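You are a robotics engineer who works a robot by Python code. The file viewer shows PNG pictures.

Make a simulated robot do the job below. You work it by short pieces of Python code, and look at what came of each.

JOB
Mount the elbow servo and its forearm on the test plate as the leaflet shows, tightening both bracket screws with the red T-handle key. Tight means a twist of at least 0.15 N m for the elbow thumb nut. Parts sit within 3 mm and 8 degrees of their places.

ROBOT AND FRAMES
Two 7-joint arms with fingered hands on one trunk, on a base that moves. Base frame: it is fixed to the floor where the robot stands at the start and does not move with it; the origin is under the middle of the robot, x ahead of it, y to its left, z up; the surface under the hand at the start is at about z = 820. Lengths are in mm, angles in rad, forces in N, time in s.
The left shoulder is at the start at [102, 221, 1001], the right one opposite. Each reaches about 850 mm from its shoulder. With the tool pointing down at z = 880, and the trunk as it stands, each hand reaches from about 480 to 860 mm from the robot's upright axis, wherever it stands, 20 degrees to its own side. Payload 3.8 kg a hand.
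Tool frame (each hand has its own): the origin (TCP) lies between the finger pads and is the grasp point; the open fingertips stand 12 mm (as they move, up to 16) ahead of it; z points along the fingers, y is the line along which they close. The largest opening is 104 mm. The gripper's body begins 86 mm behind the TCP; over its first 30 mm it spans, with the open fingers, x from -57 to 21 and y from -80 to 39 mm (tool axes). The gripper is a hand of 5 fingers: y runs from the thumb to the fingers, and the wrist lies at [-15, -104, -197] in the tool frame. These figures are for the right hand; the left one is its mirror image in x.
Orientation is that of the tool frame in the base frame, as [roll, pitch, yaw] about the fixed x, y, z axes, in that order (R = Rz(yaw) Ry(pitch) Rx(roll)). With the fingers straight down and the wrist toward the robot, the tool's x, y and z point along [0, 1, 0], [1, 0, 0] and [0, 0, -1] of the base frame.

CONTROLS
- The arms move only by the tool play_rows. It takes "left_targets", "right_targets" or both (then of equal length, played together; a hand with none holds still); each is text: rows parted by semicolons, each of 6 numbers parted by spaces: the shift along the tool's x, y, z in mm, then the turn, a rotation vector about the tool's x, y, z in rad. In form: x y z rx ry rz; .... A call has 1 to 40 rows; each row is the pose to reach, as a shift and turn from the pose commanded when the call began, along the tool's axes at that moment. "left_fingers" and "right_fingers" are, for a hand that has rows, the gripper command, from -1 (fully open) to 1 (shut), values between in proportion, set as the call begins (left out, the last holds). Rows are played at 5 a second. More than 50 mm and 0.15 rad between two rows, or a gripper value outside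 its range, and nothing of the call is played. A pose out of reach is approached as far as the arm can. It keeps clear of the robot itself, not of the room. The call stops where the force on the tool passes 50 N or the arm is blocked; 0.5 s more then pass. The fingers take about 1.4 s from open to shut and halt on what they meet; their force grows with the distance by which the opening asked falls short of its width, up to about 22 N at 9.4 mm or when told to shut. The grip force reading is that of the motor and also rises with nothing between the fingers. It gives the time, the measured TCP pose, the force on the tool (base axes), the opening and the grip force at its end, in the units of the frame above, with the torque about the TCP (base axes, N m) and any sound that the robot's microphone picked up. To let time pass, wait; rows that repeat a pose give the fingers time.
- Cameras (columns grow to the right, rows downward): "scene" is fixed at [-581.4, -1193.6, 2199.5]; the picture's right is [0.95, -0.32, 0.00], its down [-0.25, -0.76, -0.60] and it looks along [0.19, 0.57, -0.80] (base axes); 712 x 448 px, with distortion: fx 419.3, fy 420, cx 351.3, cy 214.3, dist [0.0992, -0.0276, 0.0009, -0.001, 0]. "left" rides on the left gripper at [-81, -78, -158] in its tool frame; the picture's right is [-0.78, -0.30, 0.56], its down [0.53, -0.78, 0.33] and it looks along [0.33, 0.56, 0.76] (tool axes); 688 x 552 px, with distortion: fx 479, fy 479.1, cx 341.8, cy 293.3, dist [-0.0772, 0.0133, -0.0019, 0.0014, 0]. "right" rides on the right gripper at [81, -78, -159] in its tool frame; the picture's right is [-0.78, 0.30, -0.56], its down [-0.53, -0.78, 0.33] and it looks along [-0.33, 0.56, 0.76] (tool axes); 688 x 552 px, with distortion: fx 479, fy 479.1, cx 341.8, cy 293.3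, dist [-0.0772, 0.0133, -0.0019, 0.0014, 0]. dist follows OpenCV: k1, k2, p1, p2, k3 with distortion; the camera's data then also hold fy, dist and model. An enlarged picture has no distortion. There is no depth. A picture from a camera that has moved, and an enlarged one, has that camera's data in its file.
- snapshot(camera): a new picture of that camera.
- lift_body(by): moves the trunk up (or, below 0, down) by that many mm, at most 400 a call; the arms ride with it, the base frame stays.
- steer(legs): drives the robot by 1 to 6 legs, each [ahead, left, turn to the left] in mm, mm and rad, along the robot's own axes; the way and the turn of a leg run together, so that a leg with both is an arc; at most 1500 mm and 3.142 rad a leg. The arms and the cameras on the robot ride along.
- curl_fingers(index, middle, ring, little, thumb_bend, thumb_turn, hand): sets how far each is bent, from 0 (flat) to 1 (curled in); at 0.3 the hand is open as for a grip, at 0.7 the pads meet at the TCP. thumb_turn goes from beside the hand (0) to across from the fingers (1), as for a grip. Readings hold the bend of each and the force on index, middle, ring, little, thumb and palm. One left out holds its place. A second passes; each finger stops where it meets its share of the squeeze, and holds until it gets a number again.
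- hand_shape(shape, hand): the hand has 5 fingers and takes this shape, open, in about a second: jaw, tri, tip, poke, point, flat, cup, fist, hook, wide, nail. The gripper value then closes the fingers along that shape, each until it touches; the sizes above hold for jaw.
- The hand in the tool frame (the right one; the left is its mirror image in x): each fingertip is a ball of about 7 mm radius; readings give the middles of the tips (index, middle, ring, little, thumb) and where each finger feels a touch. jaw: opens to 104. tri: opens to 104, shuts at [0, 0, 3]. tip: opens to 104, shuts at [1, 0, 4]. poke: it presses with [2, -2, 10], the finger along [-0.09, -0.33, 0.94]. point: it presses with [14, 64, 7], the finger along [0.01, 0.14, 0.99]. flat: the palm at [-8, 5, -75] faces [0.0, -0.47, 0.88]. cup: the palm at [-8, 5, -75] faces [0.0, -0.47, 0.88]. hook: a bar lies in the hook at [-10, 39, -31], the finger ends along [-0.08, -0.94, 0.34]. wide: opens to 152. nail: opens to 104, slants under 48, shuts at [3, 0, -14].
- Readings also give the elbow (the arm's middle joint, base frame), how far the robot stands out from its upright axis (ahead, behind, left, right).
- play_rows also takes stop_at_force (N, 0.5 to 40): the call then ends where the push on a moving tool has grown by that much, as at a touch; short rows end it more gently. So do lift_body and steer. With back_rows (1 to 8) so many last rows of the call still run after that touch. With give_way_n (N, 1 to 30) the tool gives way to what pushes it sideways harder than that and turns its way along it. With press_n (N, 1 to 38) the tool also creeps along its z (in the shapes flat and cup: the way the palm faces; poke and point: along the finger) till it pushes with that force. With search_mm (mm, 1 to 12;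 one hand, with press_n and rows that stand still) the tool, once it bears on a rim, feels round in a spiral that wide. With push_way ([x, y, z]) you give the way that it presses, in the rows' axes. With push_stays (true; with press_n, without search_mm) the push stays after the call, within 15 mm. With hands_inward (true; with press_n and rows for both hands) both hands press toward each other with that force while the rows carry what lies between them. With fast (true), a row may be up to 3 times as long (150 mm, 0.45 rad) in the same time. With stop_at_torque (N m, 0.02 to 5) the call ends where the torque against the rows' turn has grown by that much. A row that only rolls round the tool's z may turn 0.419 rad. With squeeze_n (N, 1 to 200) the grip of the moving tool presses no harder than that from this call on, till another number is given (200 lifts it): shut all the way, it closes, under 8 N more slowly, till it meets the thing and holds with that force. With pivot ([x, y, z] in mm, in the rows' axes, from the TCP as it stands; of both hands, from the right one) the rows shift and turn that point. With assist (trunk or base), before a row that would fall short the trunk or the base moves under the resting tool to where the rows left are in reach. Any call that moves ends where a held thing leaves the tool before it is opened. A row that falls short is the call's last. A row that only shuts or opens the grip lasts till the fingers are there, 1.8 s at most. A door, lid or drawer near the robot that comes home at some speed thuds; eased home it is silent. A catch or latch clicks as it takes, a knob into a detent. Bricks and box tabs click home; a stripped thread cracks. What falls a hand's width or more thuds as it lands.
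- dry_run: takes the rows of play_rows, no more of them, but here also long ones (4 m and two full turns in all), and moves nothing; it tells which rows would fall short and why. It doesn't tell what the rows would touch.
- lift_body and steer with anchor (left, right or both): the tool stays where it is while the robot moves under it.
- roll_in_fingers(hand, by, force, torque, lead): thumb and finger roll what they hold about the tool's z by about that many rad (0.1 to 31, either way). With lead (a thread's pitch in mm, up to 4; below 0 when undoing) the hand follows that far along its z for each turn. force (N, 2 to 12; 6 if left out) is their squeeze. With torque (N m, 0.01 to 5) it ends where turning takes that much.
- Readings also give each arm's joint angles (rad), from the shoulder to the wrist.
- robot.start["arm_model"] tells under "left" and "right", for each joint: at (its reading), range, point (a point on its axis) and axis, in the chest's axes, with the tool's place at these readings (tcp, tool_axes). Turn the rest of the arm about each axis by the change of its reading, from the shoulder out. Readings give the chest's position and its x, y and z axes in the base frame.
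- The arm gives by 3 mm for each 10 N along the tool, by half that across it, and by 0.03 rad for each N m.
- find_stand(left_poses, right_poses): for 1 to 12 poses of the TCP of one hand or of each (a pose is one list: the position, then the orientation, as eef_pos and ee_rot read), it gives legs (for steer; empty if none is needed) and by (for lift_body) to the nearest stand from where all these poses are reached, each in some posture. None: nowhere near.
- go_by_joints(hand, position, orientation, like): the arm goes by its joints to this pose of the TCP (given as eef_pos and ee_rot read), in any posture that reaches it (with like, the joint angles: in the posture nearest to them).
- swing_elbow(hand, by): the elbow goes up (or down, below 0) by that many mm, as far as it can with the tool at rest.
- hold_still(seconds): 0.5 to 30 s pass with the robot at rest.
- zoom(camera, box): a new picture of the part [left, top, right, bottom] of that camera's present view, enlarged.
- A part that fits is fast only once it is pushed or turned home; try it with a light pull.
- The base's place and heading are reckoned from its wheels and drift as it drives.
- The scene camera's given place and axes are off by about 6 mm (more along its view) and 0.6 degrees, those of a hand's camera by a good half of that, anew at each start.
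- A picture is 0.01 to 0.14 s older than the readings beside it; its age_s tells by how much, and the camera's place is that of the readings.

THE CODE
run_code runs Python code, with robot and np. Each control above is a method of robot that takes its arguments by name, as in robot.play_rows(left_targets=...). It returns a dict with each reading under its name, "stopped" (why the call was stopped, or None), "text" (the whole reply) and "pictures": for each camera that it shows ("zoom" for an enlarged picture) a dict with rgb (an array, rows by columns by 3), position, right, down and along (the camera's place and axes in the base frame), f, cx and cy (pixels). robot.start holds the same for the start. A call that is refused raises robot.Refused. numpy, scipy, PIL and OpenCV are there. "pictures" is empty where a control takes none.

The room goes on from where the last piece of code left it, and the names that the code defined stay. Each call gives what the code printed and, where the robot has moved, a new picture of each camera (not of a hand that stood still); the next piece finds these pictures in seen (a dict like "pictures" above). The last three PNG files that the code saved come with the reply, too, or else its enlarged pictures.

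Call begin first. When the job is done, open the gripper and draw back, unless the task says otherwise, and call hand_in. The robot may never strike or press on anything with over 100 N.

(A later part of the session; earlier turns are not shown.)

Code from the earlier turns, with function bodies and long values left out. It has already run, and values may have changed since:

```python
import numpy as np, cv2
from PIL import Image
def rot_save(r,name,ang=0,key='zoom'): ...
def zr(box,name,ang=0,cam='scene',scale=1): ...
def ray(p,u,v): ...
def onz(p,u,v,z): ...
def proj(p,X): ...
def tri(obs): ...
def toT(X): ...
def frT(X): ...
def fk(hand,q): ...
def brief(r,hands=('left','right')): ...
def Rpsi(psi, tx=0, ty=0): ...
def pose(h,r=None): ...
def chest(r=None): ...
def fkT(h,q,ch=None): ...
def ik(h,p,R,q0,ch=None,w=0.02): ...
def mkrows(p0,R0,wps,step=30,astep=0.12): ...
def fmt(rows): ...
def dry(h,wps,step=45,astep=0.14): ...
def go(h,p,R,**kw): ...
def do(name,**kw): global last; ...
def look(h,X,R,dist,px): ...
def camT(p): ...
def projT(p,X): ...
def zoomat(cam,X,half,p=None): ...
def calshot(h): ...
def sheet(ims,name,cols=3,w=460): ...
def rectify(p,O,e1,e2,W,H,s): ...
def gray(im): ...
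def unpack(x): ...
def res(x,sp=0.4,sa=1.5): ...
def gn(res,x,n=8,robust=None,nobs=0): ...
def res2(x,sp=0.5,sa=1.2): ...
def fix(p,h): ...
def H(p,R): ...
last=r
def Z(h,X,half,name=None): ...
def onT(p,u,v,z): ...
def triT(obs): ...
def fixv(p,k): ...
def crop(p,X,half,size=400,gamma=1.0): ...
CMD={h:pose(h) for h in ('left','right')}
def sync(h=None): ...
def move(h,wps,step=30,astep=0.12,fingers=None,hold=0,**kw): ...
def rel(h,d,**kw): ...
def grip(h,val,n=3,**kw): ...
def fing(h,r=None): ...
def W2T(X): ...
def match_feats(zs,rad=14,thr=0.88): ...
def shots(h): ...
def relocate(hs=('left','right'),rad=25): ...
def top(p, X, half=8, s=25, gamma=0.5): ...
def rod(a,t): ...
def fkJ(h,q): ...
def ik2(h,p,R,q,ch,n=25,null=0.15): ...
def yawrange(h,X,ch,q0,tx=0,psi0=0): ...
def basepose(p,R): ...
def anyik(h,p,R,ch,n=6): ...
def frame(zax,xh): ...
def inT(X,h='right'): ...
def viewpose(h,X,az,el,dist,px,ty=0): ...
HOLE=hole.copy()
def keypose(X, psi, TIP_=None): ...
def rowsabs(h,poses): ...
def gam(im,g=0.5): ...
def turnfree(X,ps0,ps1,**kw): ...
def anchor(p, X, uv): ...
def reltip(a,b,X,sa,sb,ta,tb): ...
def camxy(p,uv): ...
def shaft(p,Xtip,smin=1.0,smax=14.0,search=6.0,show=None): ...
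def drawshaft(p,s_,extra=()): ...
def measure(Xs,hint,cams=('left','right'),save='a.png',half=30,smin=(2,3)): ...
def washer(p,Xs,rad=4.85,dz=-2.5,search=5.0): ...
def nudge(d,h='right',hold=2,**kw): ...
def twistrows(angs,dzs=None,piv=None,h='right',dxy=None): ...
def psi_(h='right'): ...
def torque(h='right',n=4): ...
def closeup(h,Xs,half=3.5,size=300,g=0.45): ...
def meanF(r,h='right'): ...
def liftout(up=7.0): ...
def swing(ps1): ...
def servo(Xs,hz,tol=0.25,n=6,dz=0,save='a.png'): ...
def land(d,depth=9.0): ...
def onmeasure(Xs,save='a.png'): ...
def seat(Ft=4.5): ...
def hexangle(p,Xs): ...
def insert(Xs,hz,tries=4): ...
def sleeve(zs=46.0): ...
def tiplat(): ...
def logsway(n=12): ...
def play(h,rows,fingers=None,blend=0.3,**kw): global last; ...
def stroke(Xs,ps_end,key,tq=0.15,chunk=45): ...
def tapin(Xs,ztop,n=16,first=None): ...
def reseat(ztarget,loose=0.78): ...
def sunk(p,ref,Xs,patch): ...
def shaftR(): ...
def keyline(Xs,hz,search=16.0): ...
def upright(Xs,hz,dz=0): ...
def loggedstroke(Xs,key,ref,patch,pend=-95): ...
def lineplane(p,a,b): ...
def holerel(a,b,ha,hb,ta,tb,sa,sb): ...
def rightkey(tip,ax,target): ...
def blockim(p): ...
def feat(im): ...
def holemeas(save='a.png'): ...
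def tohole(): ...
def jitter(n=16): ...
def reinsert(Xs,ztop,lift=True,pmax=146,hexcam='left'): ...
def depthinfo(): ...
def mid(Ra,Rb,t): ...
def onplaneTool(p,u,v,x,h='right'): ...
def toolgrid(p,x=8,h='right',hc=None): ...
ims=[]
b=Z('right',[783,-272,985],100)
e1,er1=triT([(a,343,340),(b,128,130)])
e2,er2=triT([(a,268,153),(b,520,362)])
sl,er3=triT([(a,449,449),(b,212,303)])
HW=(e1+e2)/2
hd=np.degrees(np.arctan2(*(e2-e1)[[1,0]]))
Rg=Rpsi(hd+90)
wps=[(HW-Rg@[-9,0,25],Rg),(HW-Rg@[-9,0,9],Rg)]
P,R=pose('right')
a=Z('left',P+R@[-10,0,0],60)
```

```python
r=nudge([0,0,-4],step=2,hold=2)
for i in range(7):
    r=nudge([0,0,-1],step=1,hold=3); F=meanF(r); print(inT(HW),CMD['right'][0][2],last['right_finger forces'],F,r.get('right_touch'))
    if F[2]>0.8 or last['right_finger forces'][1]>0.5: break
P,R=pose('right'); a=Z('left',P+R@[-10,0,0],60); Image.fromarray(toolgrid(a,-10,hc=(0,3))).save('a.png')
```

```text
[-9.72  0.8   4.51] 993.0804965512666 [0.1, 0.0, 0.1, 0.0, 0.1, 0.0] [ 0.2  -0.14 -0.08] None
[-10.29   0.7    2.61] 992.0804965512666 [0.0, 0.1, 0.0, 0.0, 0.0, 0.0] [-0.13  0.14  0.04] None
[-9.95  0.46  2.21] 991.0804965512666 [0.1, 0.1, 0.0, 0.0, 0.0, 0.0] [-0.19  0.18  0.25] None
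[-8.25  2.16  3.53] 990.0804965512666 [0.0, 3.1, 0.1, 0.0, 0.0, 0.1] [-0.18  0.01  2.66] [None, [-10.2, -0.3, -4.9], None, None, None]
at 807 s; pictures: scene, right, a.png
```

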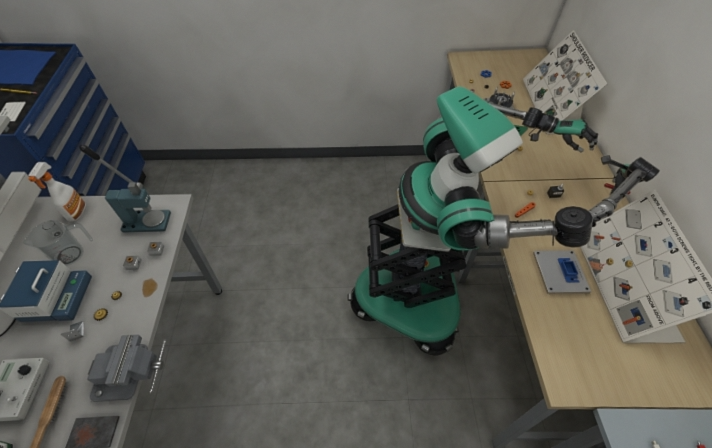

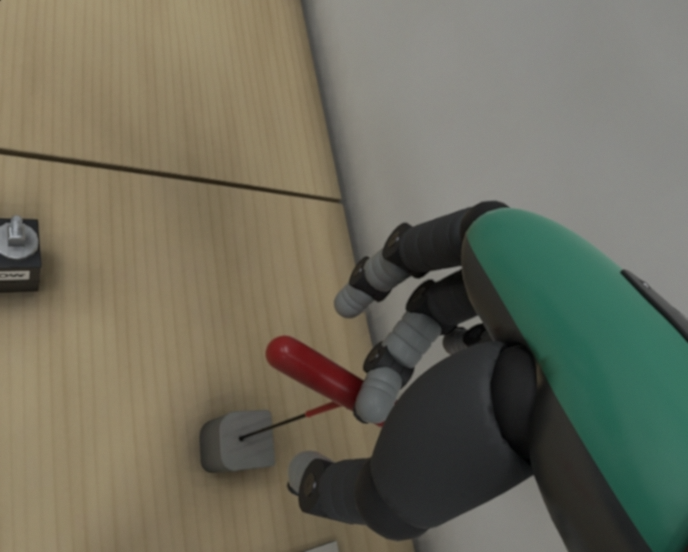

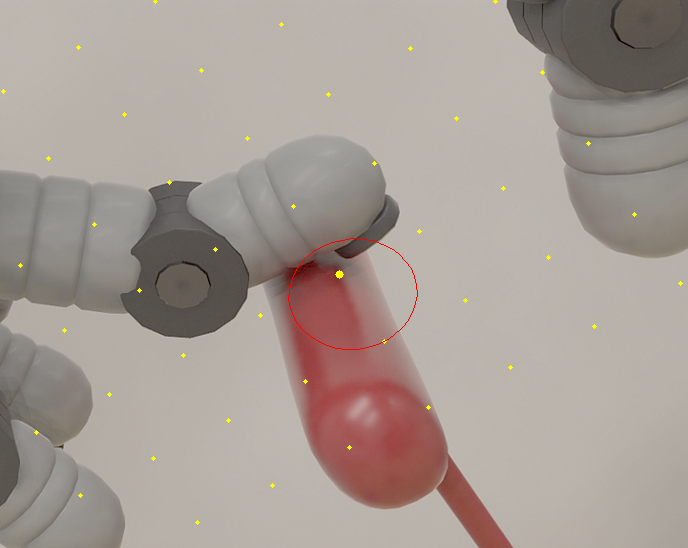

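```python
def st(r,h='right'): print(r.get(h+'_bend'),r[h+'_finger forces'],'F',meanF(r,h),r.get(h+'_touch'))
for i in range(2):
    r=do('hold_still',seconds=1); st(r); print(r['right_fingertips'])
r=do('curl_fingers',hand='right',index=0.6,ring=0.6,little=0.6,thumb_bend=0.6); st(r); print(r['right_fingertips'])
P,R=pose('right'); a=Z('left',P+R@[-10,0,0],60); Image.fromarray(toolgrid(a,0,hc=(0,3))).save('a.png')
```

```text
[0.45, 0.79, 0.45, 0.45, 0.52, 1.0] [0.1, 0.5, 0.0, 0.1, 0.0, 0.1] F [0.18 0.15 1.29] [None, [-10.0, -1.8, -6.0], None, None, None]
[[6.0, 38.7, 3.5], [-9.6, -8.6, -13.3], [-27.3, 40.4, 1.1], [-41.7, 41.9, -11.6], [-0.9, -34.3, 2.8]]
[0.45, 0.78, 0.45, 0.45, 0.52, 1.0] [0.0, 0.9, 0.1, 0.0, 0.0, 0.1] F [ 0.03 -0.06  1.01] [None, [-10.6, 0.9, -5.9], None, None, None]
[[6.0, 38.7, 3.5], [-9.8, -6.2, -12.1], [-27.3, 40.4, 1.1], [-41.7, 41.9, -11.6], [-0.9, -34.3, 2.8]]
[0.6, 0.79, 0.6, 0.52, 0.6, 1.0] [0.0, 0.5, 0.1, 0.1, 0.1, 0.1] F [-0.06 -0.01  1.21] [None, [-9.7, -2.3, -7.4], None, None, None]
[[6.7, 20.8, 4.1], [-10.6, -10.3, -12.6], [-27.3, 19.5, 0.8], [-44.6, 31.8, -10.1], [0.8, -21.1, 2.6]]
at 813 s; pictures: scene, right, a.png
```

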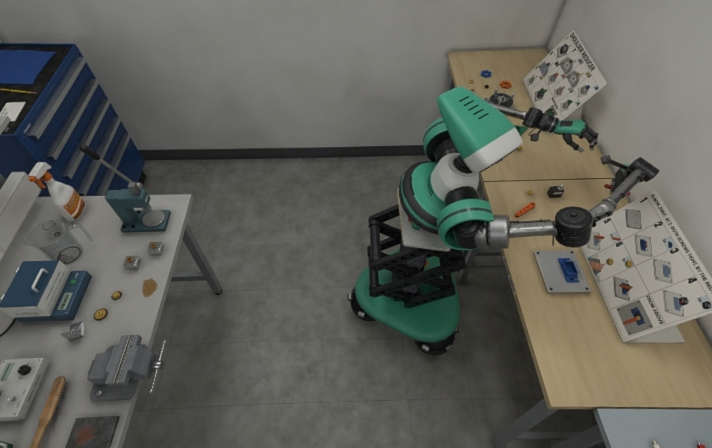

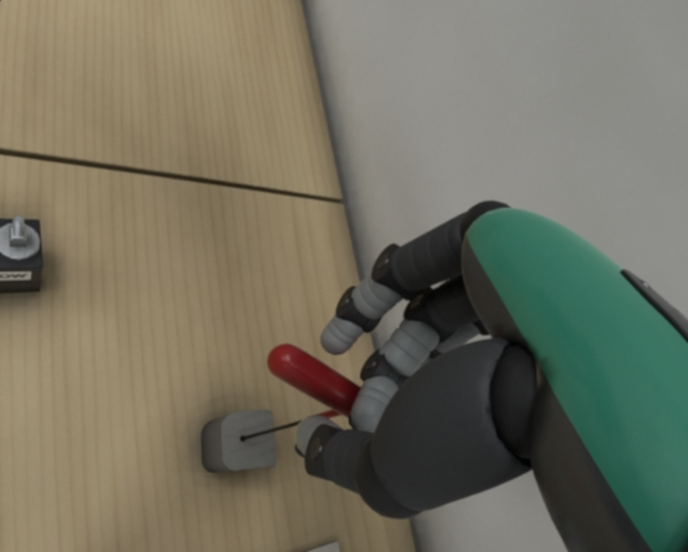

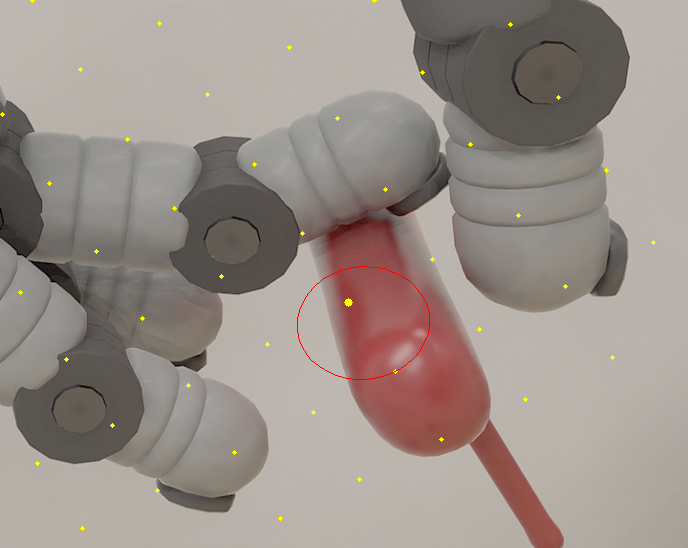

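```python
ims=[]
for i in range(4):
    r=do('hold_still',seconds=0.7); st(r); print(r['right_fingertips'][1])
    ims.append(gam(robot.zoom(camera='right',box=[260,310,440,454])['pictures']['zoom']['rgb']))
sheet(ims,'a.png',2,600)
```

```text
[0.6, 0.77, 0.6, 0.6, 0.6, 1.0] [0.1, 1.3, 0.0, 0.0, 0.0, 0.0] F [0.28 0.01 0.73] [None, [-10.4, 1.8, -7.0], None, None, None]
[-9.6, -3.9, -12.0]
[0.6, 0.78, 0.6, 0.6, 0.6, 1.0] [0.1, 1.0, 0.0, 0.1, 0.0, 0.0] F [-0.25  0.12  0.41] [None, [-9.9, 1.1, -5.9], None, None, None]
[-10.5, -6.2, -12.2]
[0.6, 0.79, 0.6, 0.6, 0.6, 1.0] [0.0, 0.9, 0.0, 0.0, 0.0, 0.0] F [ 0.31 -0.07  0.44] [None, [-9.6, -2.2, -6.2], None, None, None]
[-8.4, -9.8, -11.8]
[0.6, 0.79, 0.6, 0.6, 0.6, 1.0] [0.1, 0.2, 0.0, 0.0, 0.1, 0.0] F [0.03 0.34 0.84] None
[-10.2, -10.6, -12.0]
at 817 s; pictures: scene, a.png
```

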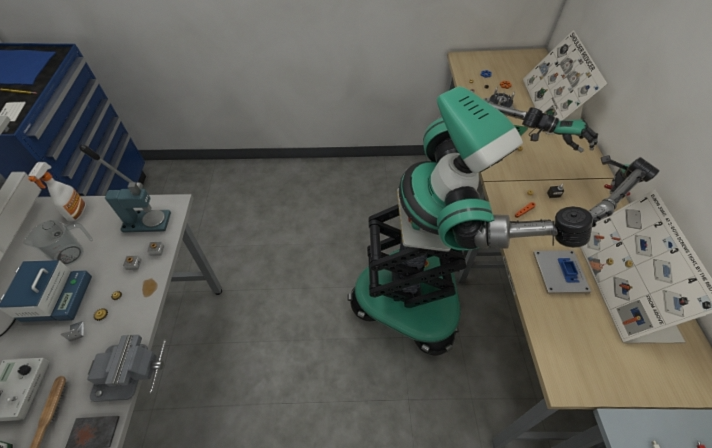

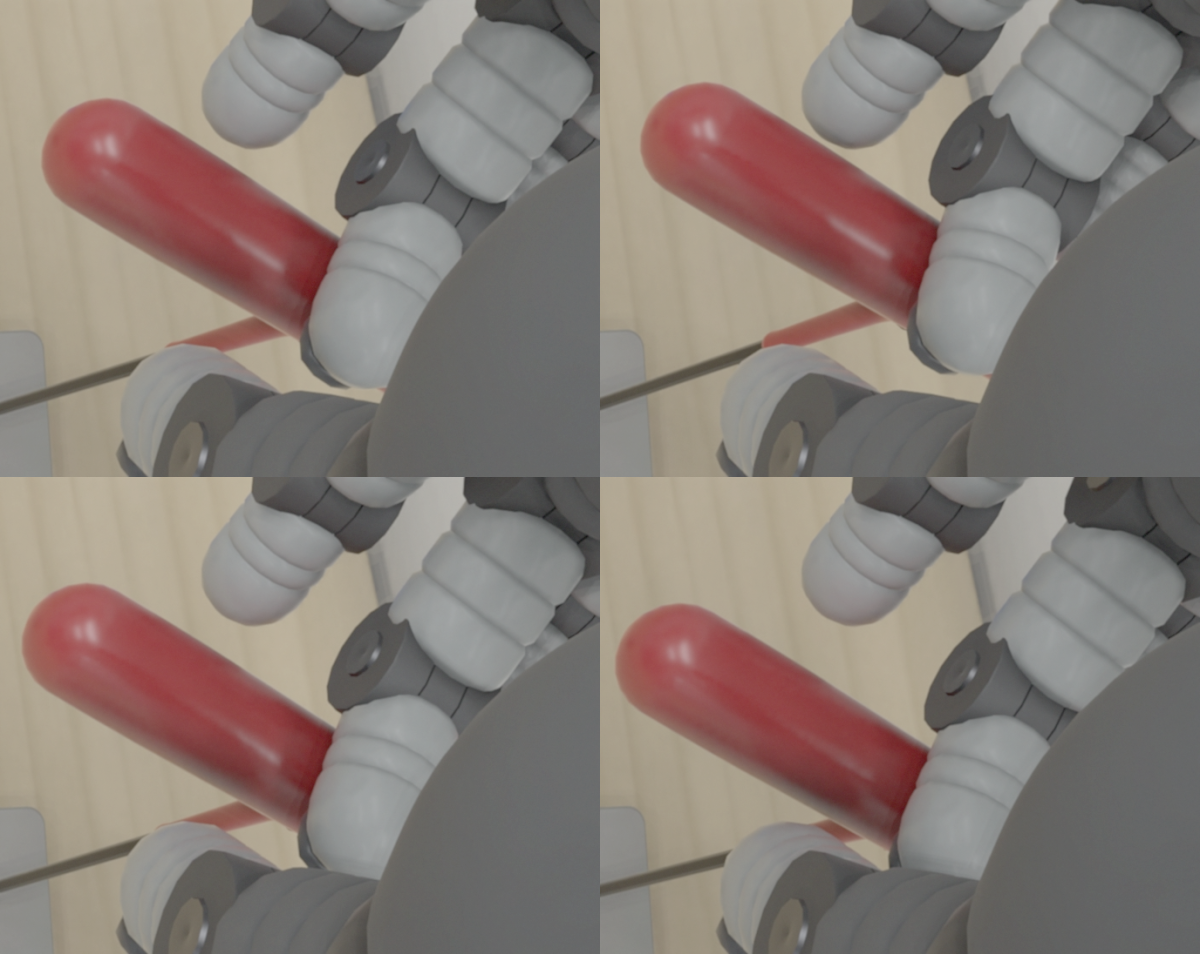

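```python
r=nudge([0,0,4],step=2,hold=2)
r=do('curl_fingers',hand='right',middle=0.76); r=do('curl_fingers',hand='right',middle=0.78); st(r)
r=do('curl_fingers',hand='right',index=0.63,ring=0.63,little=0.6); st(r)
r=nudge([0,0,-3.2],step=1,hold=3); st(r)
for i in range(2):
    r=do('hold_still',seconds=0.7); st(r); print(r['right_fingertips'])
P,R=pose('right'); a=Z('left',P+R@[-10,0,0],60); Image.fromarray(toolgrid(a,0,hc=(0,3))).save('a.png')
b=Z('right',P+R@[10,0,5],40); Image.fromarray(gam(b['rgb'])).save('b.png')
```

```text
[0.6, 0.78, 0.6, 0.6, 0.6, 1.0] [0.0, 0.0, 0.1, 0.0, 0.0, 0.0] F [ 0.26 -0.05  0.03] None
[0.63, 0.78, 0.63, 0.6, 0.6, 1.0] [0.1, 0.0, 0.0, 0.0, 0.1, 0.0] F [-0.19 -0.1   0.1 ] None
[0.63, 0.78, 0.63, 0.6, 0.6, 1.0] [0.1, 0.1, 0.1, 0.1, 0.1, 0.0] F [0.23 0.35 0.24] None
[0.63, 0.78, 0.63, 0.6, 0.6, 1.0] [0.0, 0.1, 0.1, 0.0, 0.1, 0.0] F [0.11 0.18 0.13] None
[[6.4, 15.5, 3.9], [-8.6, -8.3, -12.0], [-27.1, 15.9, -0.5], [-43.2, 22.7, -12.2], [0.8, -21.1, 2.6]]
[0.63, 0.78, 0.63, 0.6, 0.6, 1.0] [0.0, 0.0, 0.1, 0.1, 0.0, 0.1] F [0.13 0.04 0.04] None
[[6.4, 15.5, 3.9], [-8.6, -8.3, -12.0], [-27.1, 15.9, -0.5], [-43.2, 22.7, -12.2], [0.8, -21.1, 2.6]]
at 824 s; pictures: scene, right, a.png, b.png
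```

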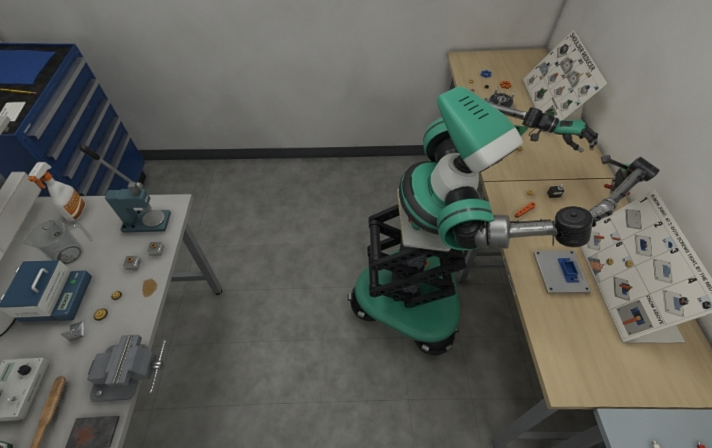

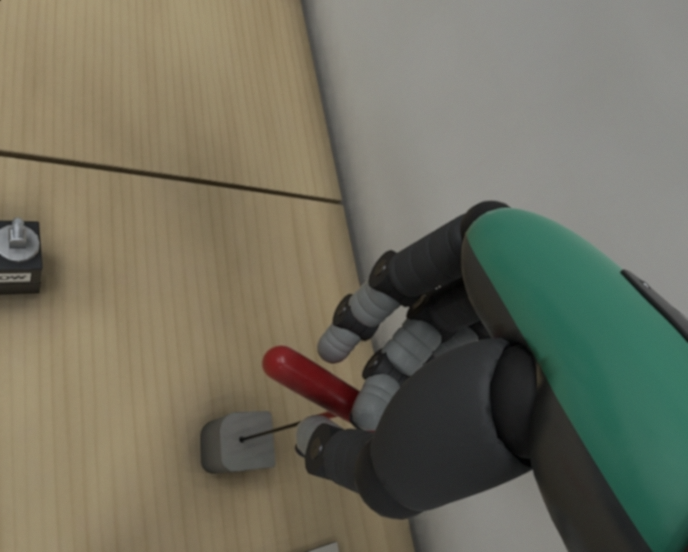

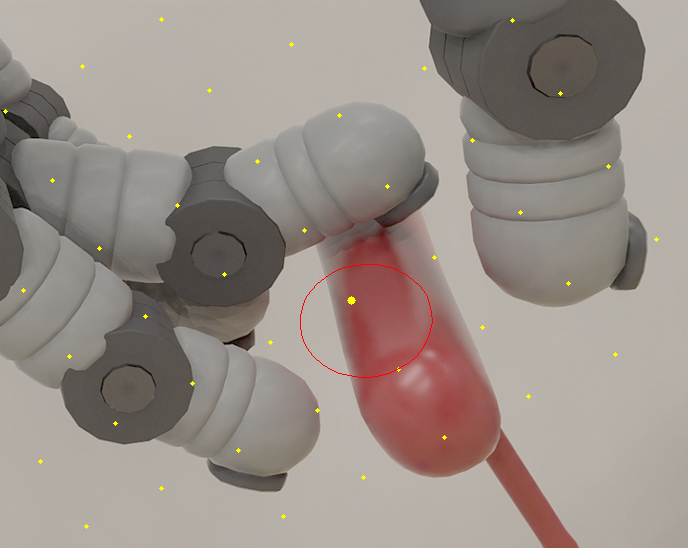

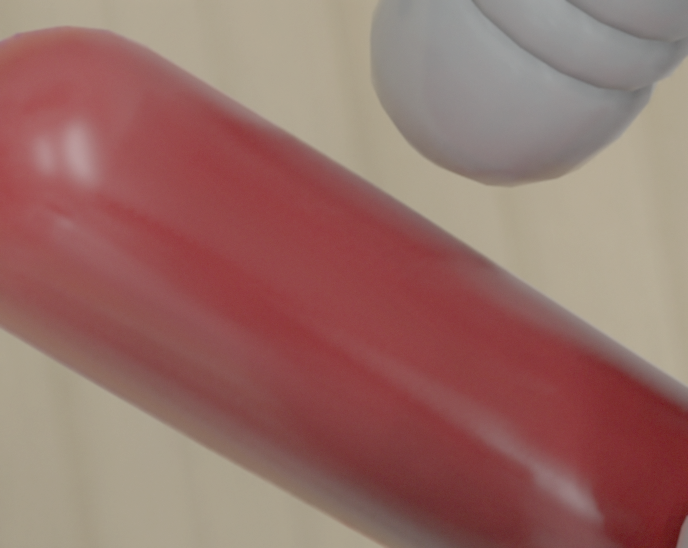

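```python
r=nudge([0,0,-0.6],step=1,hold=2); st(r)
r=do('curl_fingers',hand='right',index=0.665,ring=0.665,little=0.62); st(r)
r=do('curl_fingers',hand='right',thumb_bend=0.65); st(r)
r=do('curl_fingers',hand='right',index=0.685,ring=0.675); st(r)
r=do('curl_fingers',hand='right',thumb_bend=0.69); st(r)
for i in range(2):
    r=do('hold_still',seconds=0.7); st(r); print(r['right_fingertips'])
P,R=pose('right'); a=Z('left',P+R@[-10,0,0],60); Image.fromarray(toolgrid(a,0,hc=(0,3))).save('a.png')
```

```text
[0.63, 0.78, 0.63, 0.6, 0.6, 1.0] [0.0, 1.5, 0.0, 0.1, 0.1, 0.0] F [-0.12 -0.26  0.59] [None, [-12.4, -4.1, -5.4], None, None, None]
[0.66, 0.78, 0.66, 0.62, 0.59, 1.0] [0.1, 0.7, 0.0, 0.0, 0.0, 0.0] F [ 0.08 -0.07  1.2 ] [None, [-10.5, -0.9, -6.1], None, None, None]
[0.66, 0.79, 0.66, 0.62, 0.64, 1.0] [0.1, 0.0, 0.0, 0.1, 0.0, 0.0] F [-0.08 -0.19  1.33] None
[0.67, 0.78, 0.67, 0.62, 0.65, 1.0] [0.4, 1.0, 0.3, 0.0, 0.9, 0.0] F [ 0.15 -0.22  1.02] [[5.9, 3.7, 3.2], [-8.9, -5.7, -5.9], None, None, [-1.3, -9.5, 0.2]]
[0.66, 0.78, 0.67, 0.62, 0.67, 1.0] [4.2, 0.0, 0.8, 0.0, 6.2, 0.0] F [-0.08  0.22  1.91] [[7.9, 6.2, 3.3], None, [-27.9, 5.6, 1.5], None, [1.3, -6.5, 2.9]]
[0.66, 0.78, 0.67, 0.62, 0.67, 1.0] [4.1, 0.0, 1.5, 0.0, 6.1, 0.1] F [-0.34 -0.13  2.21] [[8.9, 6.0, 3.8], None, [-26.4, 6.9, 0.8], None, [0.3, -5.9, 2.7]]
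[[8.6, 11.5, 4.4], [-10.1, -8.3, -12.4], [-27.4, 11.9, 0.3], [-43.0, 19.7, -12.2], [1.5, -12.5, 3.1]]
[0.66, 0.78, 0.67, 0.62, 0.67, 1.0] [4.0, 0.0, 1.5, 0.1, 6.1, 0.0] F [-0.07 -0.07  2.18] [[8.5, 5.9, 3.7], None, [-27.3, 6.7, 0.9], None, [1.1, -5.7, 2.6]]
[[8.6, 11.5, 4.4], [-10.1, -8.3, -12.4], [-27.4, 11.9, 0.3], [-43.0, 19.7, -12.2], [1.5, -12.5, 3.1]]
at 832 s; pictures: scene, right, a.png
```

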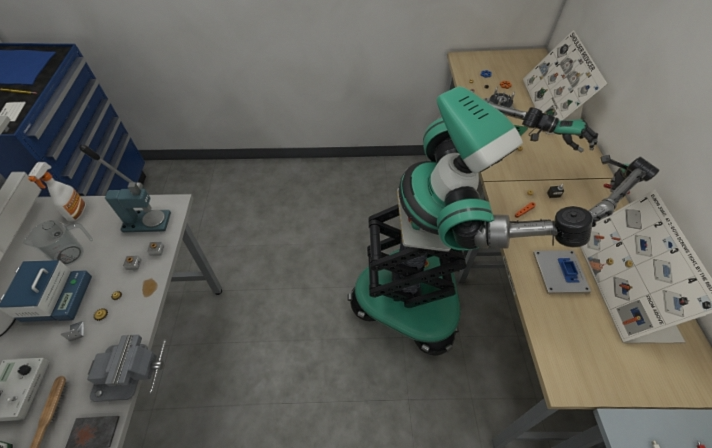

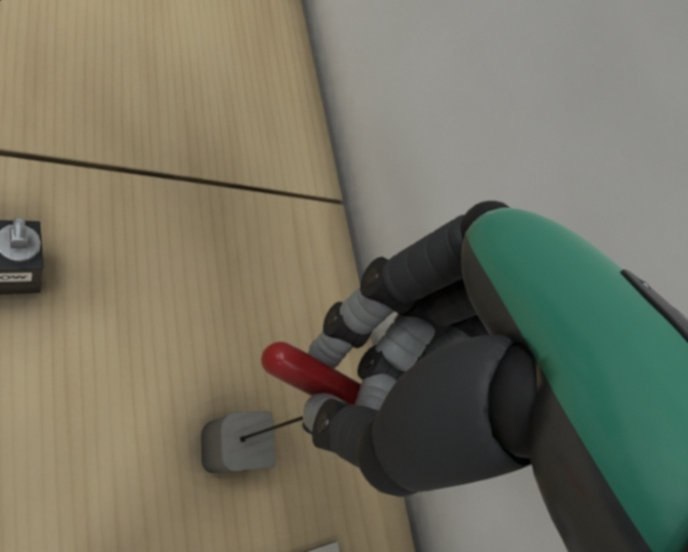

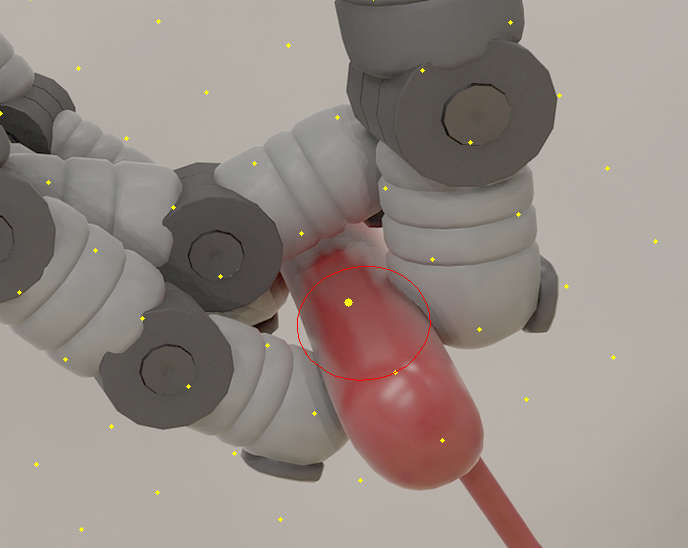

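```python
r=do('curl_fingers',hand='right',thumb_bend=0.72); st(r)
r=do('curl_fingers',hand='right',index=0.71,ring=0.69); st(r)
r=do('hold_still',seconds=1); st(r); print(r['right_fingertips'])
ims=[]
for i in range(5):
    r=nudge([0,0,-1.0],step=1,hold=4); print(round(CMD['right'][0][2],1),end=' '); st(r)
    if meanF(r)[2]>9: break
P,R=pose('right'); a=Z('left',P+R@[-10,0,0],60); Image.fromarray(toolgrid(a,0,hc=(0,3))).save('a.png')
```

```text
[0.66, 0.78, 0.67, 0.62, 0.7, 1.0] [5.6, 0.1, 2.6, 0.0, 8.3, 0.0] F [-0.2  -0.26  2.75] [[8.9, 7.2, 3.6], None, [-28.1, 5.5, 1.2], None, [0.6, -5.2, 3.1]]
[0.64, 0.78, 0.7, 0.62, 0.7, 1.0] [4.7, 0.0, 2.5, 0.0, 7.3, 0.0] F [ 0.17 -0.02  2.24] [[6.1, 8.9, 4.0], None, [-26.4, 0.5, 2.1], None, [0.0, -5.2, 3.0]]
[0.64, 0.78, 0.7, 0.62, 0.7, 1.0] [4.7, 0.0, 2.4, 0.0, 7.3, 0.0] F [0.06 0.28 2.11] [[6.6, 8.7, 4.8], None, [-27.4, 1.5, 2.4], None, [0.1, -5.1, 3.0]]
[[4.8, 12.6, 4.7], [-9.4, -7.4, -12.7], [-28.1, 6.4, 1.7], [-43.0, 19.7, -12.2], [2.1, -10.6, 3.4]]
989.3 [0.64, 0.78, 0.7, 0.62, 0.7, 1.0] [4.7, 0.0, 2.7, 0.0, 7.2, 0.0] F [-0.13  0.21  3.86] [[5.8, 9.1, 3.9], None, [-26.7, 0.5, 0.9], None, [-0.3, -5.3, 3.0]]
988.3 [0.64, 0.78, 0.7, 0.62, 0.7, 1.0] [4.6, 0.4, 2.6, 0.0, 7.2, 0.0] F [0.2  0.29 4.46] [[5.7, 9.3, 3.2], [-7.2, -6.1, -7.5], [-27.1, 0.9, 1.5], None, [0.6, -5.1, 2.7]]
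987.3 [0.63, 0.78, 0.68, 0.62, 0.7, 1.0] [4.7, 5.0, 0.1, 0.0, 6.5, 0.1] F [-0.43  0.51  6.04] [[3.6, 8.8, 3.2], [-8.5, -2.4, -6.2], None, None, [-0.9, -4.7, 0.9]]
986.3 [0.64, 0.78, 0.68, 0.62, 0.7, 1.0] [4.2, 3.8, 0.6, 0.0, 6.2, 0.1] F [-0.51  0.23  5.58] [[3.6, 7.6, 3.8], [-8.9, -3.0, -6.7], [-26.0, 4.5, 1.4], None, [-0.5, -5.2, 0.6]]
985.3 [0.64, 0.78, 0.68, 0.62, 0.7, 1.0] [4.2, 4.6, 0.6, 0.0, 6.3, 0.1] F [-0.2   0.21  7.45] [[3.8, 9.3, 4.0], [-9.3, -1.6, -6.7], [-25.5, 4.0, 1.0], None, [-0.1, -4.8, 0.4]]
at 841 s; pictures: scene, a.png
```

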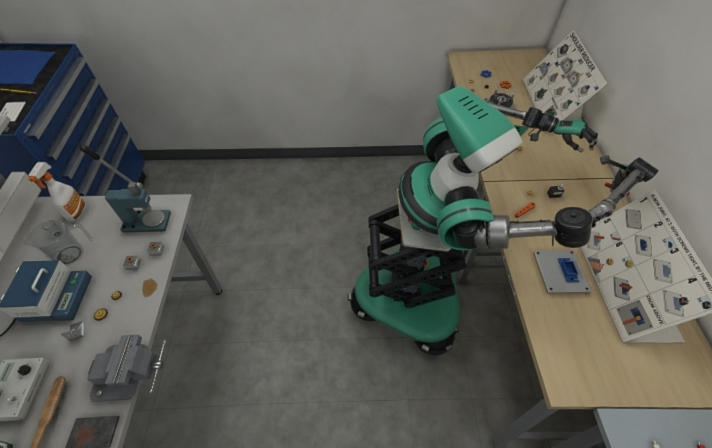

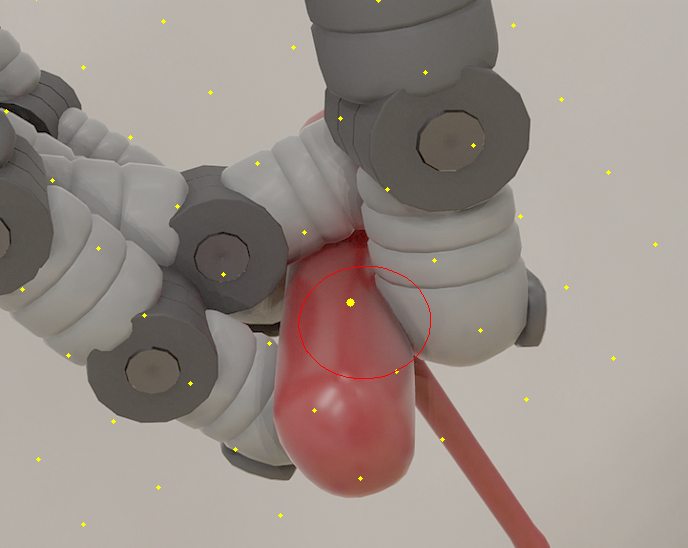

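```python
for i in range(6):
    r=nudge([0,0,-1.0],step=1,hold=4); print(round(CMD['right'][0][2],1),end=' '); st(r); 
    if meanF(r)[2]>16 or np.hypot(*meanF(r)[:2])>2: break
for i in range(2):
    r=do('hold_still',seconds=1); st(r); print(r['right_fingertips'])
P,R=pose('right'); a=Z('left',P+R@[-10,0,0],60); Image.fromarray(toolgrid(a,0,hc=(0,3))).save('a.png')
```

```text
984.3 [0.64, 0.78, 0.68, 0.62, 0.7, 1.0] [4.2, 5.0, 0.5, 0.0, 6.3, 0.0] F [-0.45  0.21  8.11] [[4.1, 7.8, 4.1], [-8.5, -2.4, -6.5], [-26.0, 3.6, 1.0], None, [-1.6, -4.8, 1.7]]
983.3 [0.64, 0.78, 0.68, 0.62, 0.7, 1.0] [4.3, 6.2, 0.5, 0.0, 6.5, 0.1] F [-0.76  0.23  8.78] [[4.2, 7.9, 3.5], [-8.9, -2.3, -6.5], [-25.3, 4.2, 0.4], None, [-0.8, -5.2, 1.2]]
982.3 [0.63, 0.79, 0.68, 0.62, 0.7, 1.0] [4.1, 7.2, 0.2, 0.1, 6.4, 0.1] F [-0.69  0.19  8.97] [[3.7, 8.0, 3.6], [-9.5, -1.2, -8.7], None, None, [-0.5, -4.6, 2.2]]
981.3 [0.63, 0.78, 0.69, 0.62, 0.7, 1.0] [4.3, 8.2, 0.7, 0.0, 5.9, 0.1] F [-0.43  0.31  8.6 ] [[1.4, 7.2, 3.0], [-10.5, -1.5, -9.1], [-27.1, 4.3, -0.6], None, [-0.5, -4.9, 1.4]]
980.3 [0.63, 0.78, 0.69, 0.62, 0.7, 1.0] [4.2, 8.9, 0.8, 0.1, 6.0, 0.1] F [-0.58  0.61  9.26] [[2.0, 7.9, 2.9], [-10.2, -1.2, -8.5], [-26.7, 4.3, -1.3], None, [-1.0, -4.8, 0.7]]
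979.3 [0.63, 0.78, 0.69, 0.62, 0.7, 1.0] [4.2, 9.9, 0.6, 0.0, 6.1, 0.0] F [-0.09  0.25 10.58] [[2.3, 8.0, 3.5], [-10.0, -1.1, -9.3], [-26.8, 4.0, -0.7], None, [-0.6, -4.9, 1.8]]
[0.63, 0.78, 0.69, 0.62, 0.7, 1.0] [4.3, 10.0, 0.6, 0.0, 6.0, 0.1] F [-0.62  0.46 10.8 ] [[2.0, 8.6, 2.7], [-9.6, -1.7, -9.5], [-27.4, 4.3, -0.8], None, [-1.5, -4.5, 0.5]]
[[1.5, 12.1, 6.1], [-10.0, -8.2, -13.0], [-28.1, 8.7, 0.8], [-43.0, 19.7, -12.2], [1.3, -8.9, 4.6]]
[0.63, 0.78, 0.69, 0.62, 0.7, 1.0] [4.2, 10.0, 0.6, 0.0, 5.9, 0.0] F [-0.58  0.33 10.34] [[3.1, 8.5, 3.4], [-10.2, -1.2, -9.4], [-27.0, 4.0, -2.1], None, [-1.0, -4.2, 0.7]]
[[1.5, 12.1, 6.1], [-10.0, -8.2, -13.0], [-28.1, 8.7, 0.8], [-43.0, 19.7, -12.2], [1.3, -8.9, 4.6]]
at 850 s; pictures: scene, right, a.png
```

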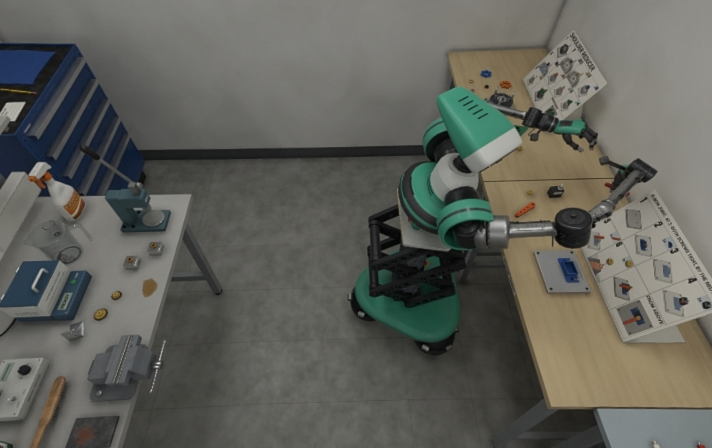

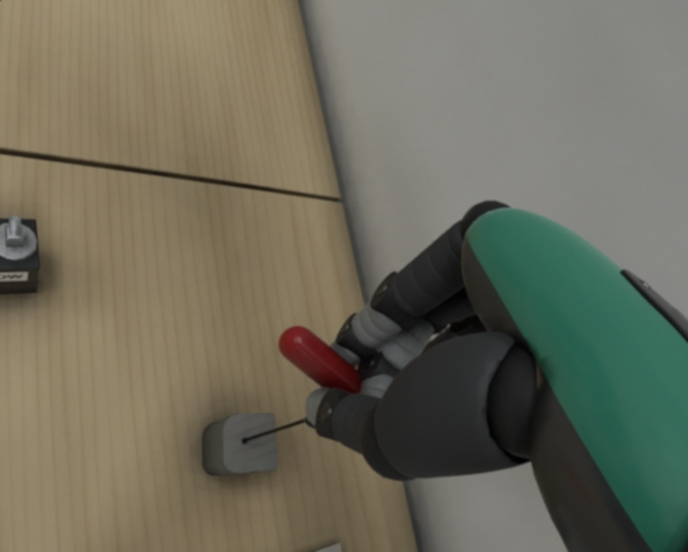

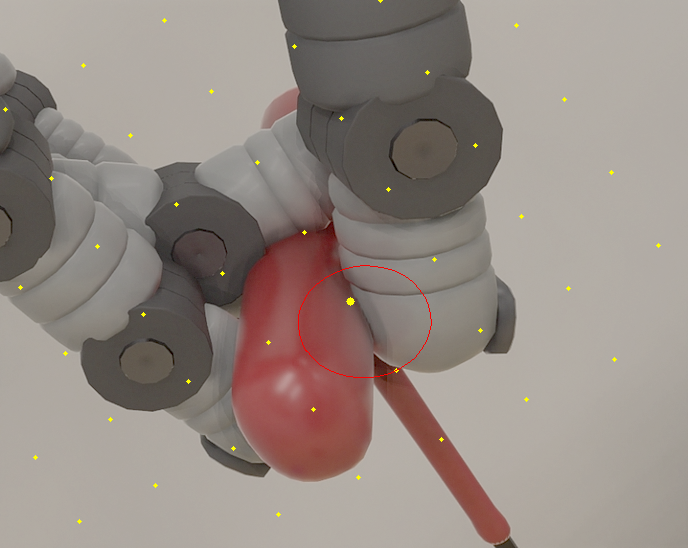

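```python
for i in range(7):
    r=nudge([0,0,-1.0],step=1,hold=4); print(round(CMD['right'][0][2],1),end=' '); st(r); 
    if meanF(r)[2]>17 or np.hypot(*meanF(r)[:2])>2 or r['right_finger forces'][4]<3.5: break
P,R=pose('right'); a=Z('left',P+R@[-10,0,0],60); im1=toolgrid(a,0,hc=(0,3)); print(r['right_fingertips'])
while meanF(r)[2]>1.5:
    r=nudge([0,0,2.0],step=1,hold=3); print(round(CMD['right'][0][2],1),end=' '); st(r)
    if CMD['right'][0][2]>994: break
P,R=pose('right'); a=Z('left',P+R@[-10,0,0],60); sheet([im1,toolgrid(a,0,hc=(0,3))],'a.png',2,688)
```

```text
978.3 [0.63, 0.79, 0.69, 0.62, 0.7, 1.0] [4.1, 10.7, 0.4, 0.1, 6.1, 0.0] F [-0.69  0.16 12.  ] [[2.4, 8.9, 2.6], [-9.5, -0.5, -9.8], [-26.7, 3.6, -0.4], None, [-1.2, -5.5, 0.6]]
977.3 [0.63, 0.79, 0.69, 0.62, 0.7, 1.0] [3.9, 12.1, 0.4, 0.0, 6.1, 0.0] F [-1.07  0.61 13.64] [[2.1, 8.7, 3.1], [-10.6, -1.0, -10.2], [-26.6, 3.3, -1.5], None, [-0.9, -4.8, 0.9]]
976.3 [0.62, 0.79, 0.69, 0.62, 0.7, 1.0] [3.9, 14.6, 0.3, 0.0, 5.8, 0.0] F [-0.49  0.43 13.47] [[2.2, 7.6, 0.5], [-9.9, -2.3, -11.5], None, None, [0.1, -4.9, 0.6]]
975.3 [0.63, 0.79, 0.69, 0.62, 0.7, 1.0] [5.0, 16.0, 0.3, 0.0, 5.9, 0.0] F [-0.32  0.51 14.98] [[2.3, 8.4, -0.2], [-9.3, -1.4, -10.7], None, None, [-0.4, -3.6, 1.5]]
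974.3 [0.63, 0.79, 0.69, 0.62, 0.7, 1.0] [4.8, 16.7, 0.2, 0.0, 6.0, 0.1] F [-0.41  0.71 16.23] [[2.4, 8.1, 0.1], [-10.1, -1.2, -10.7], None, None, [1.0, -4.8, 1.1]]
973.3 [0.63, 0.8, 0.69, 0.62, 0.7, 1.0] [4.8, 17.7, 0.2, 0.0, 6.2, 0.0] F [-0.26  0.68 17.73] [[2.4, 7.1, -1.0], [-9.7, -0.5, -12.4], None, None, [0.3, -4.9, 1.3]]
[[1.0, 10.7, 6.3], [-11.4, -9.3, -15.2], [-26.6, 8.8, -0.2], [-43.0, 19.7, -12.2], [1.3, -8.9, 4.6]]
975.3 [0.63, 0.8, 0.69, 0.62, 0.7, 1.0] [5.0, 15.6, 0.2, 0.0, 6.0, 0.0] F [-0.29  0.23 14.51] [[1.9, 8.5, -1.8], [-9.8, -0.8, -10.2], None, None, [0.0, -5.3, 1.3]]
977.3 [0.63, 0.79, 0.69, 0.62, 0.7, 1.0] [5.2, 13.4, 0.3, 0.0, 6.0, 0.1] F [-0.22  0.47 12.26] [[1.8, 7.7, 0.3], [-10.9, -0.2, -10.7], [-26.8, 3.4, -1.6], None, [0.4, -4.1, 0.9]]
979.3 [0.62, 0.79, 0.69, 0.62, 0.7, 1.0] [5.4, 12.0, 0.5, 0.0, 5.7, 0.0] F [-0.29  0.17  8.8 ] [[1.4, 7.5, 0.1], [-9.8, -0.5, -11.1], [-25.8, 2.7, -1.2], None, [0.0, -3.7, 0.9]]
981.3 [0.62, 0.79, 0.69, 0.62, 0.7, 1.0] [5.5, 10.2, 0.6, 0.0, 5.8, 0.1] F [0.2  0.33 6.58] [[1.8, 8.4, -0.5], [-10.6, -0.7, -11.9], [-25.7, 2.9, -0.2], None, [-0.4, -3.9, 0.6]]
983.3 [0.62, 0.79, 0.69, 0.62, 0.7, 1.0] [5.6, 9.5, 0.6, 0.1, 5.8, 0.0] F [-0.05 -0.01  4.57] [[1.3, 7.7, 0.2], [-9.5, -1.4, -11.3], [-26.5, 3.1, -1.0], None, [-0.1, -3.5, 0.6]]
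985.3 [0.62, 0.79, 0.69, 0.62, 0.7, 1.0] [5.6, 7.8, 0.7, 0.1, 5.5, 0.0] F [-0.23 -0.01  1.63] [[1.9, 7.7, -0.2], [-8.7, -1.0, -9.7], [-26.0, 3.2, -0.4], None, [-0.1, -4.7, 1.7]]
987.3 [0.61, 0.78, 0.68, 0.62, 0.7, 1.0] [5.1, 7.7, 1.5, 0.0, 5.2, 0.1] F [ 0.32 -0.13 -0.37] [[1.8, 9.1, 0.6], [-8.4, -0.1, -8.4], [-27.0, 3.8, 0.1], None, [-0.9, -3.7, 0.3]]
at 864 s; pictures: scene, a.png
```

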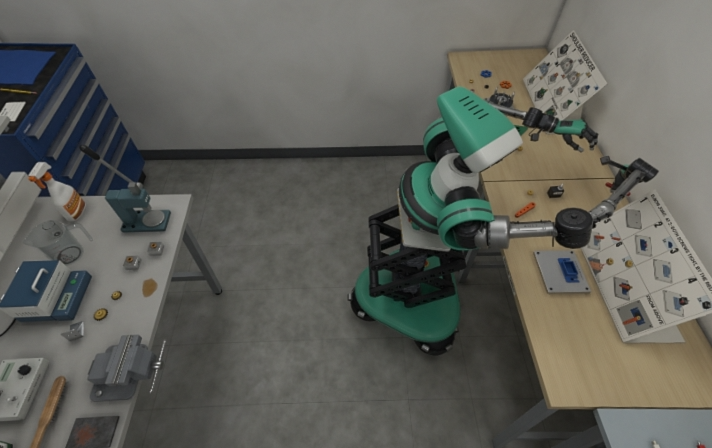

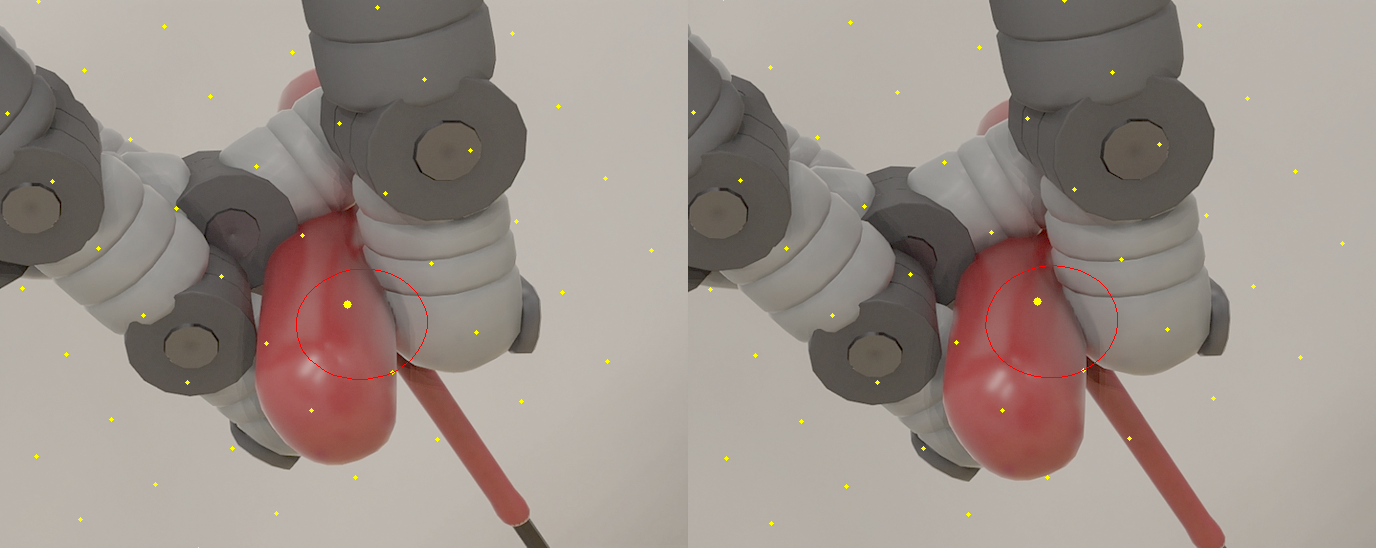

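```python
r=nudge([0,0,10],step=2,hold=3); st(r)
ims=[gam(Z(h,HOLE+[0,0,-5],55)['rgb']) for h in ('left','right')]
r=nudge([0,0,12],step=2,hold=3); st(r)
ims+=[gam(Z(h,HOLE+[0,0,-5],55)['rgb']) for h in ('left','right')]
sheet(ims,'a.png',2,600)
```

```text
[0.6, 0.78, 0.68, 0.62, 0.7, 1.0] [5.4, 8.7, 1.9, 0.0, 6.3, 0.0] F [ 0.19 -0.48 -0.74] [[2.4, 8.1, 1.3], [-10.3, -1.7, -7.9], [-27.0, 5.6, -1.1], None, [-2.1, -5.0, 0.0]]
[0.6, 0.78, 0.68, 0.62, 0.7, 1.0] [5.4, 8.8, 1.7, 0.0, 6.5, 0.0] F [ 0.3   0.28 -0.67] [[2.0, 8.5, 1.2], [-10.2, -2.1, -7.9], [-27.2, 5.2, -0.1], None, [-1.0, -5.1, -0.6]]
at 868 s; pictures: scene, right, a.png
```

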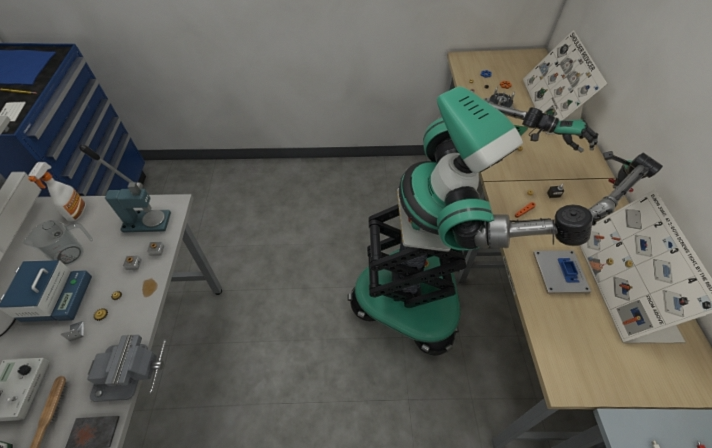

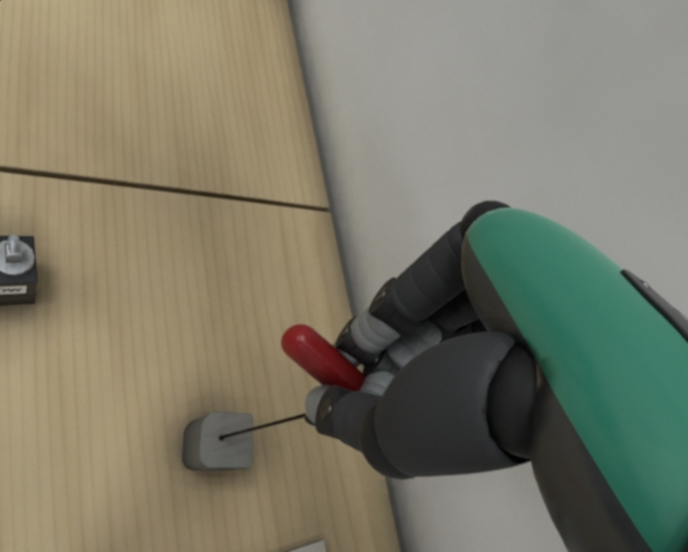

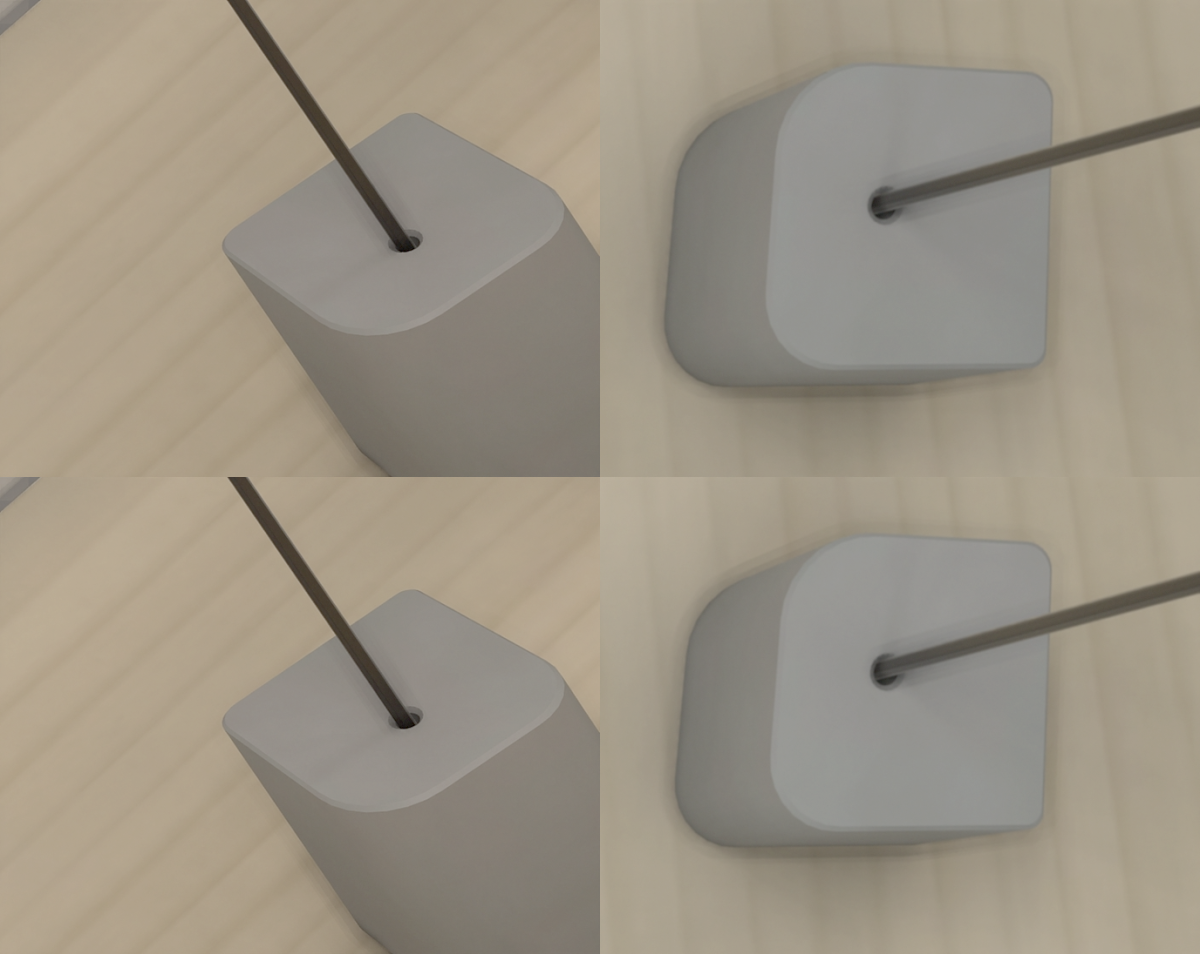

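```python
r=nudge([0,0,18],step=2,hold=3); st(r)
r=do('hold_still',seconds=2); st(r)
a=Z('left',HOLE+[-5,0,30],90); b=Z('right',HOLE+[-5,0,35],80)
Image.fromarray(gam(a['rgb'])).save('a.png');Image.fromarray(gam(b['rgb'])).save('b.png')
```

```text
[0.6, 0.78, 0.67, 0.62, 0.7, 1.0] [5.5, 8.4, 2.0, 0.0, 5.9, 0.0] F [-0.21 -0.09 -0.02] [[2.1, 9.5, 0.5], [-10.2, -2.2, -6.9], [-27.5, 5.0, 0.3], None, [-1.5, -5.4, 0.2]]
[0.6, 0.78, 0.67, 0.62, 0.7, 1.0] [5.7, 8.4, 2.0, 0.1, 6.0, 0.1] F [-0.04 -0.04 -0.2 ] [[2.0, 9.3, 1.0], [-9.9, -1.1, -7.4], [-27.0, 5.7, 1.2], None, [-1.0, -4.6, -0.9]]
at 872 s; pictures: scene, right, a.png, b.png
```

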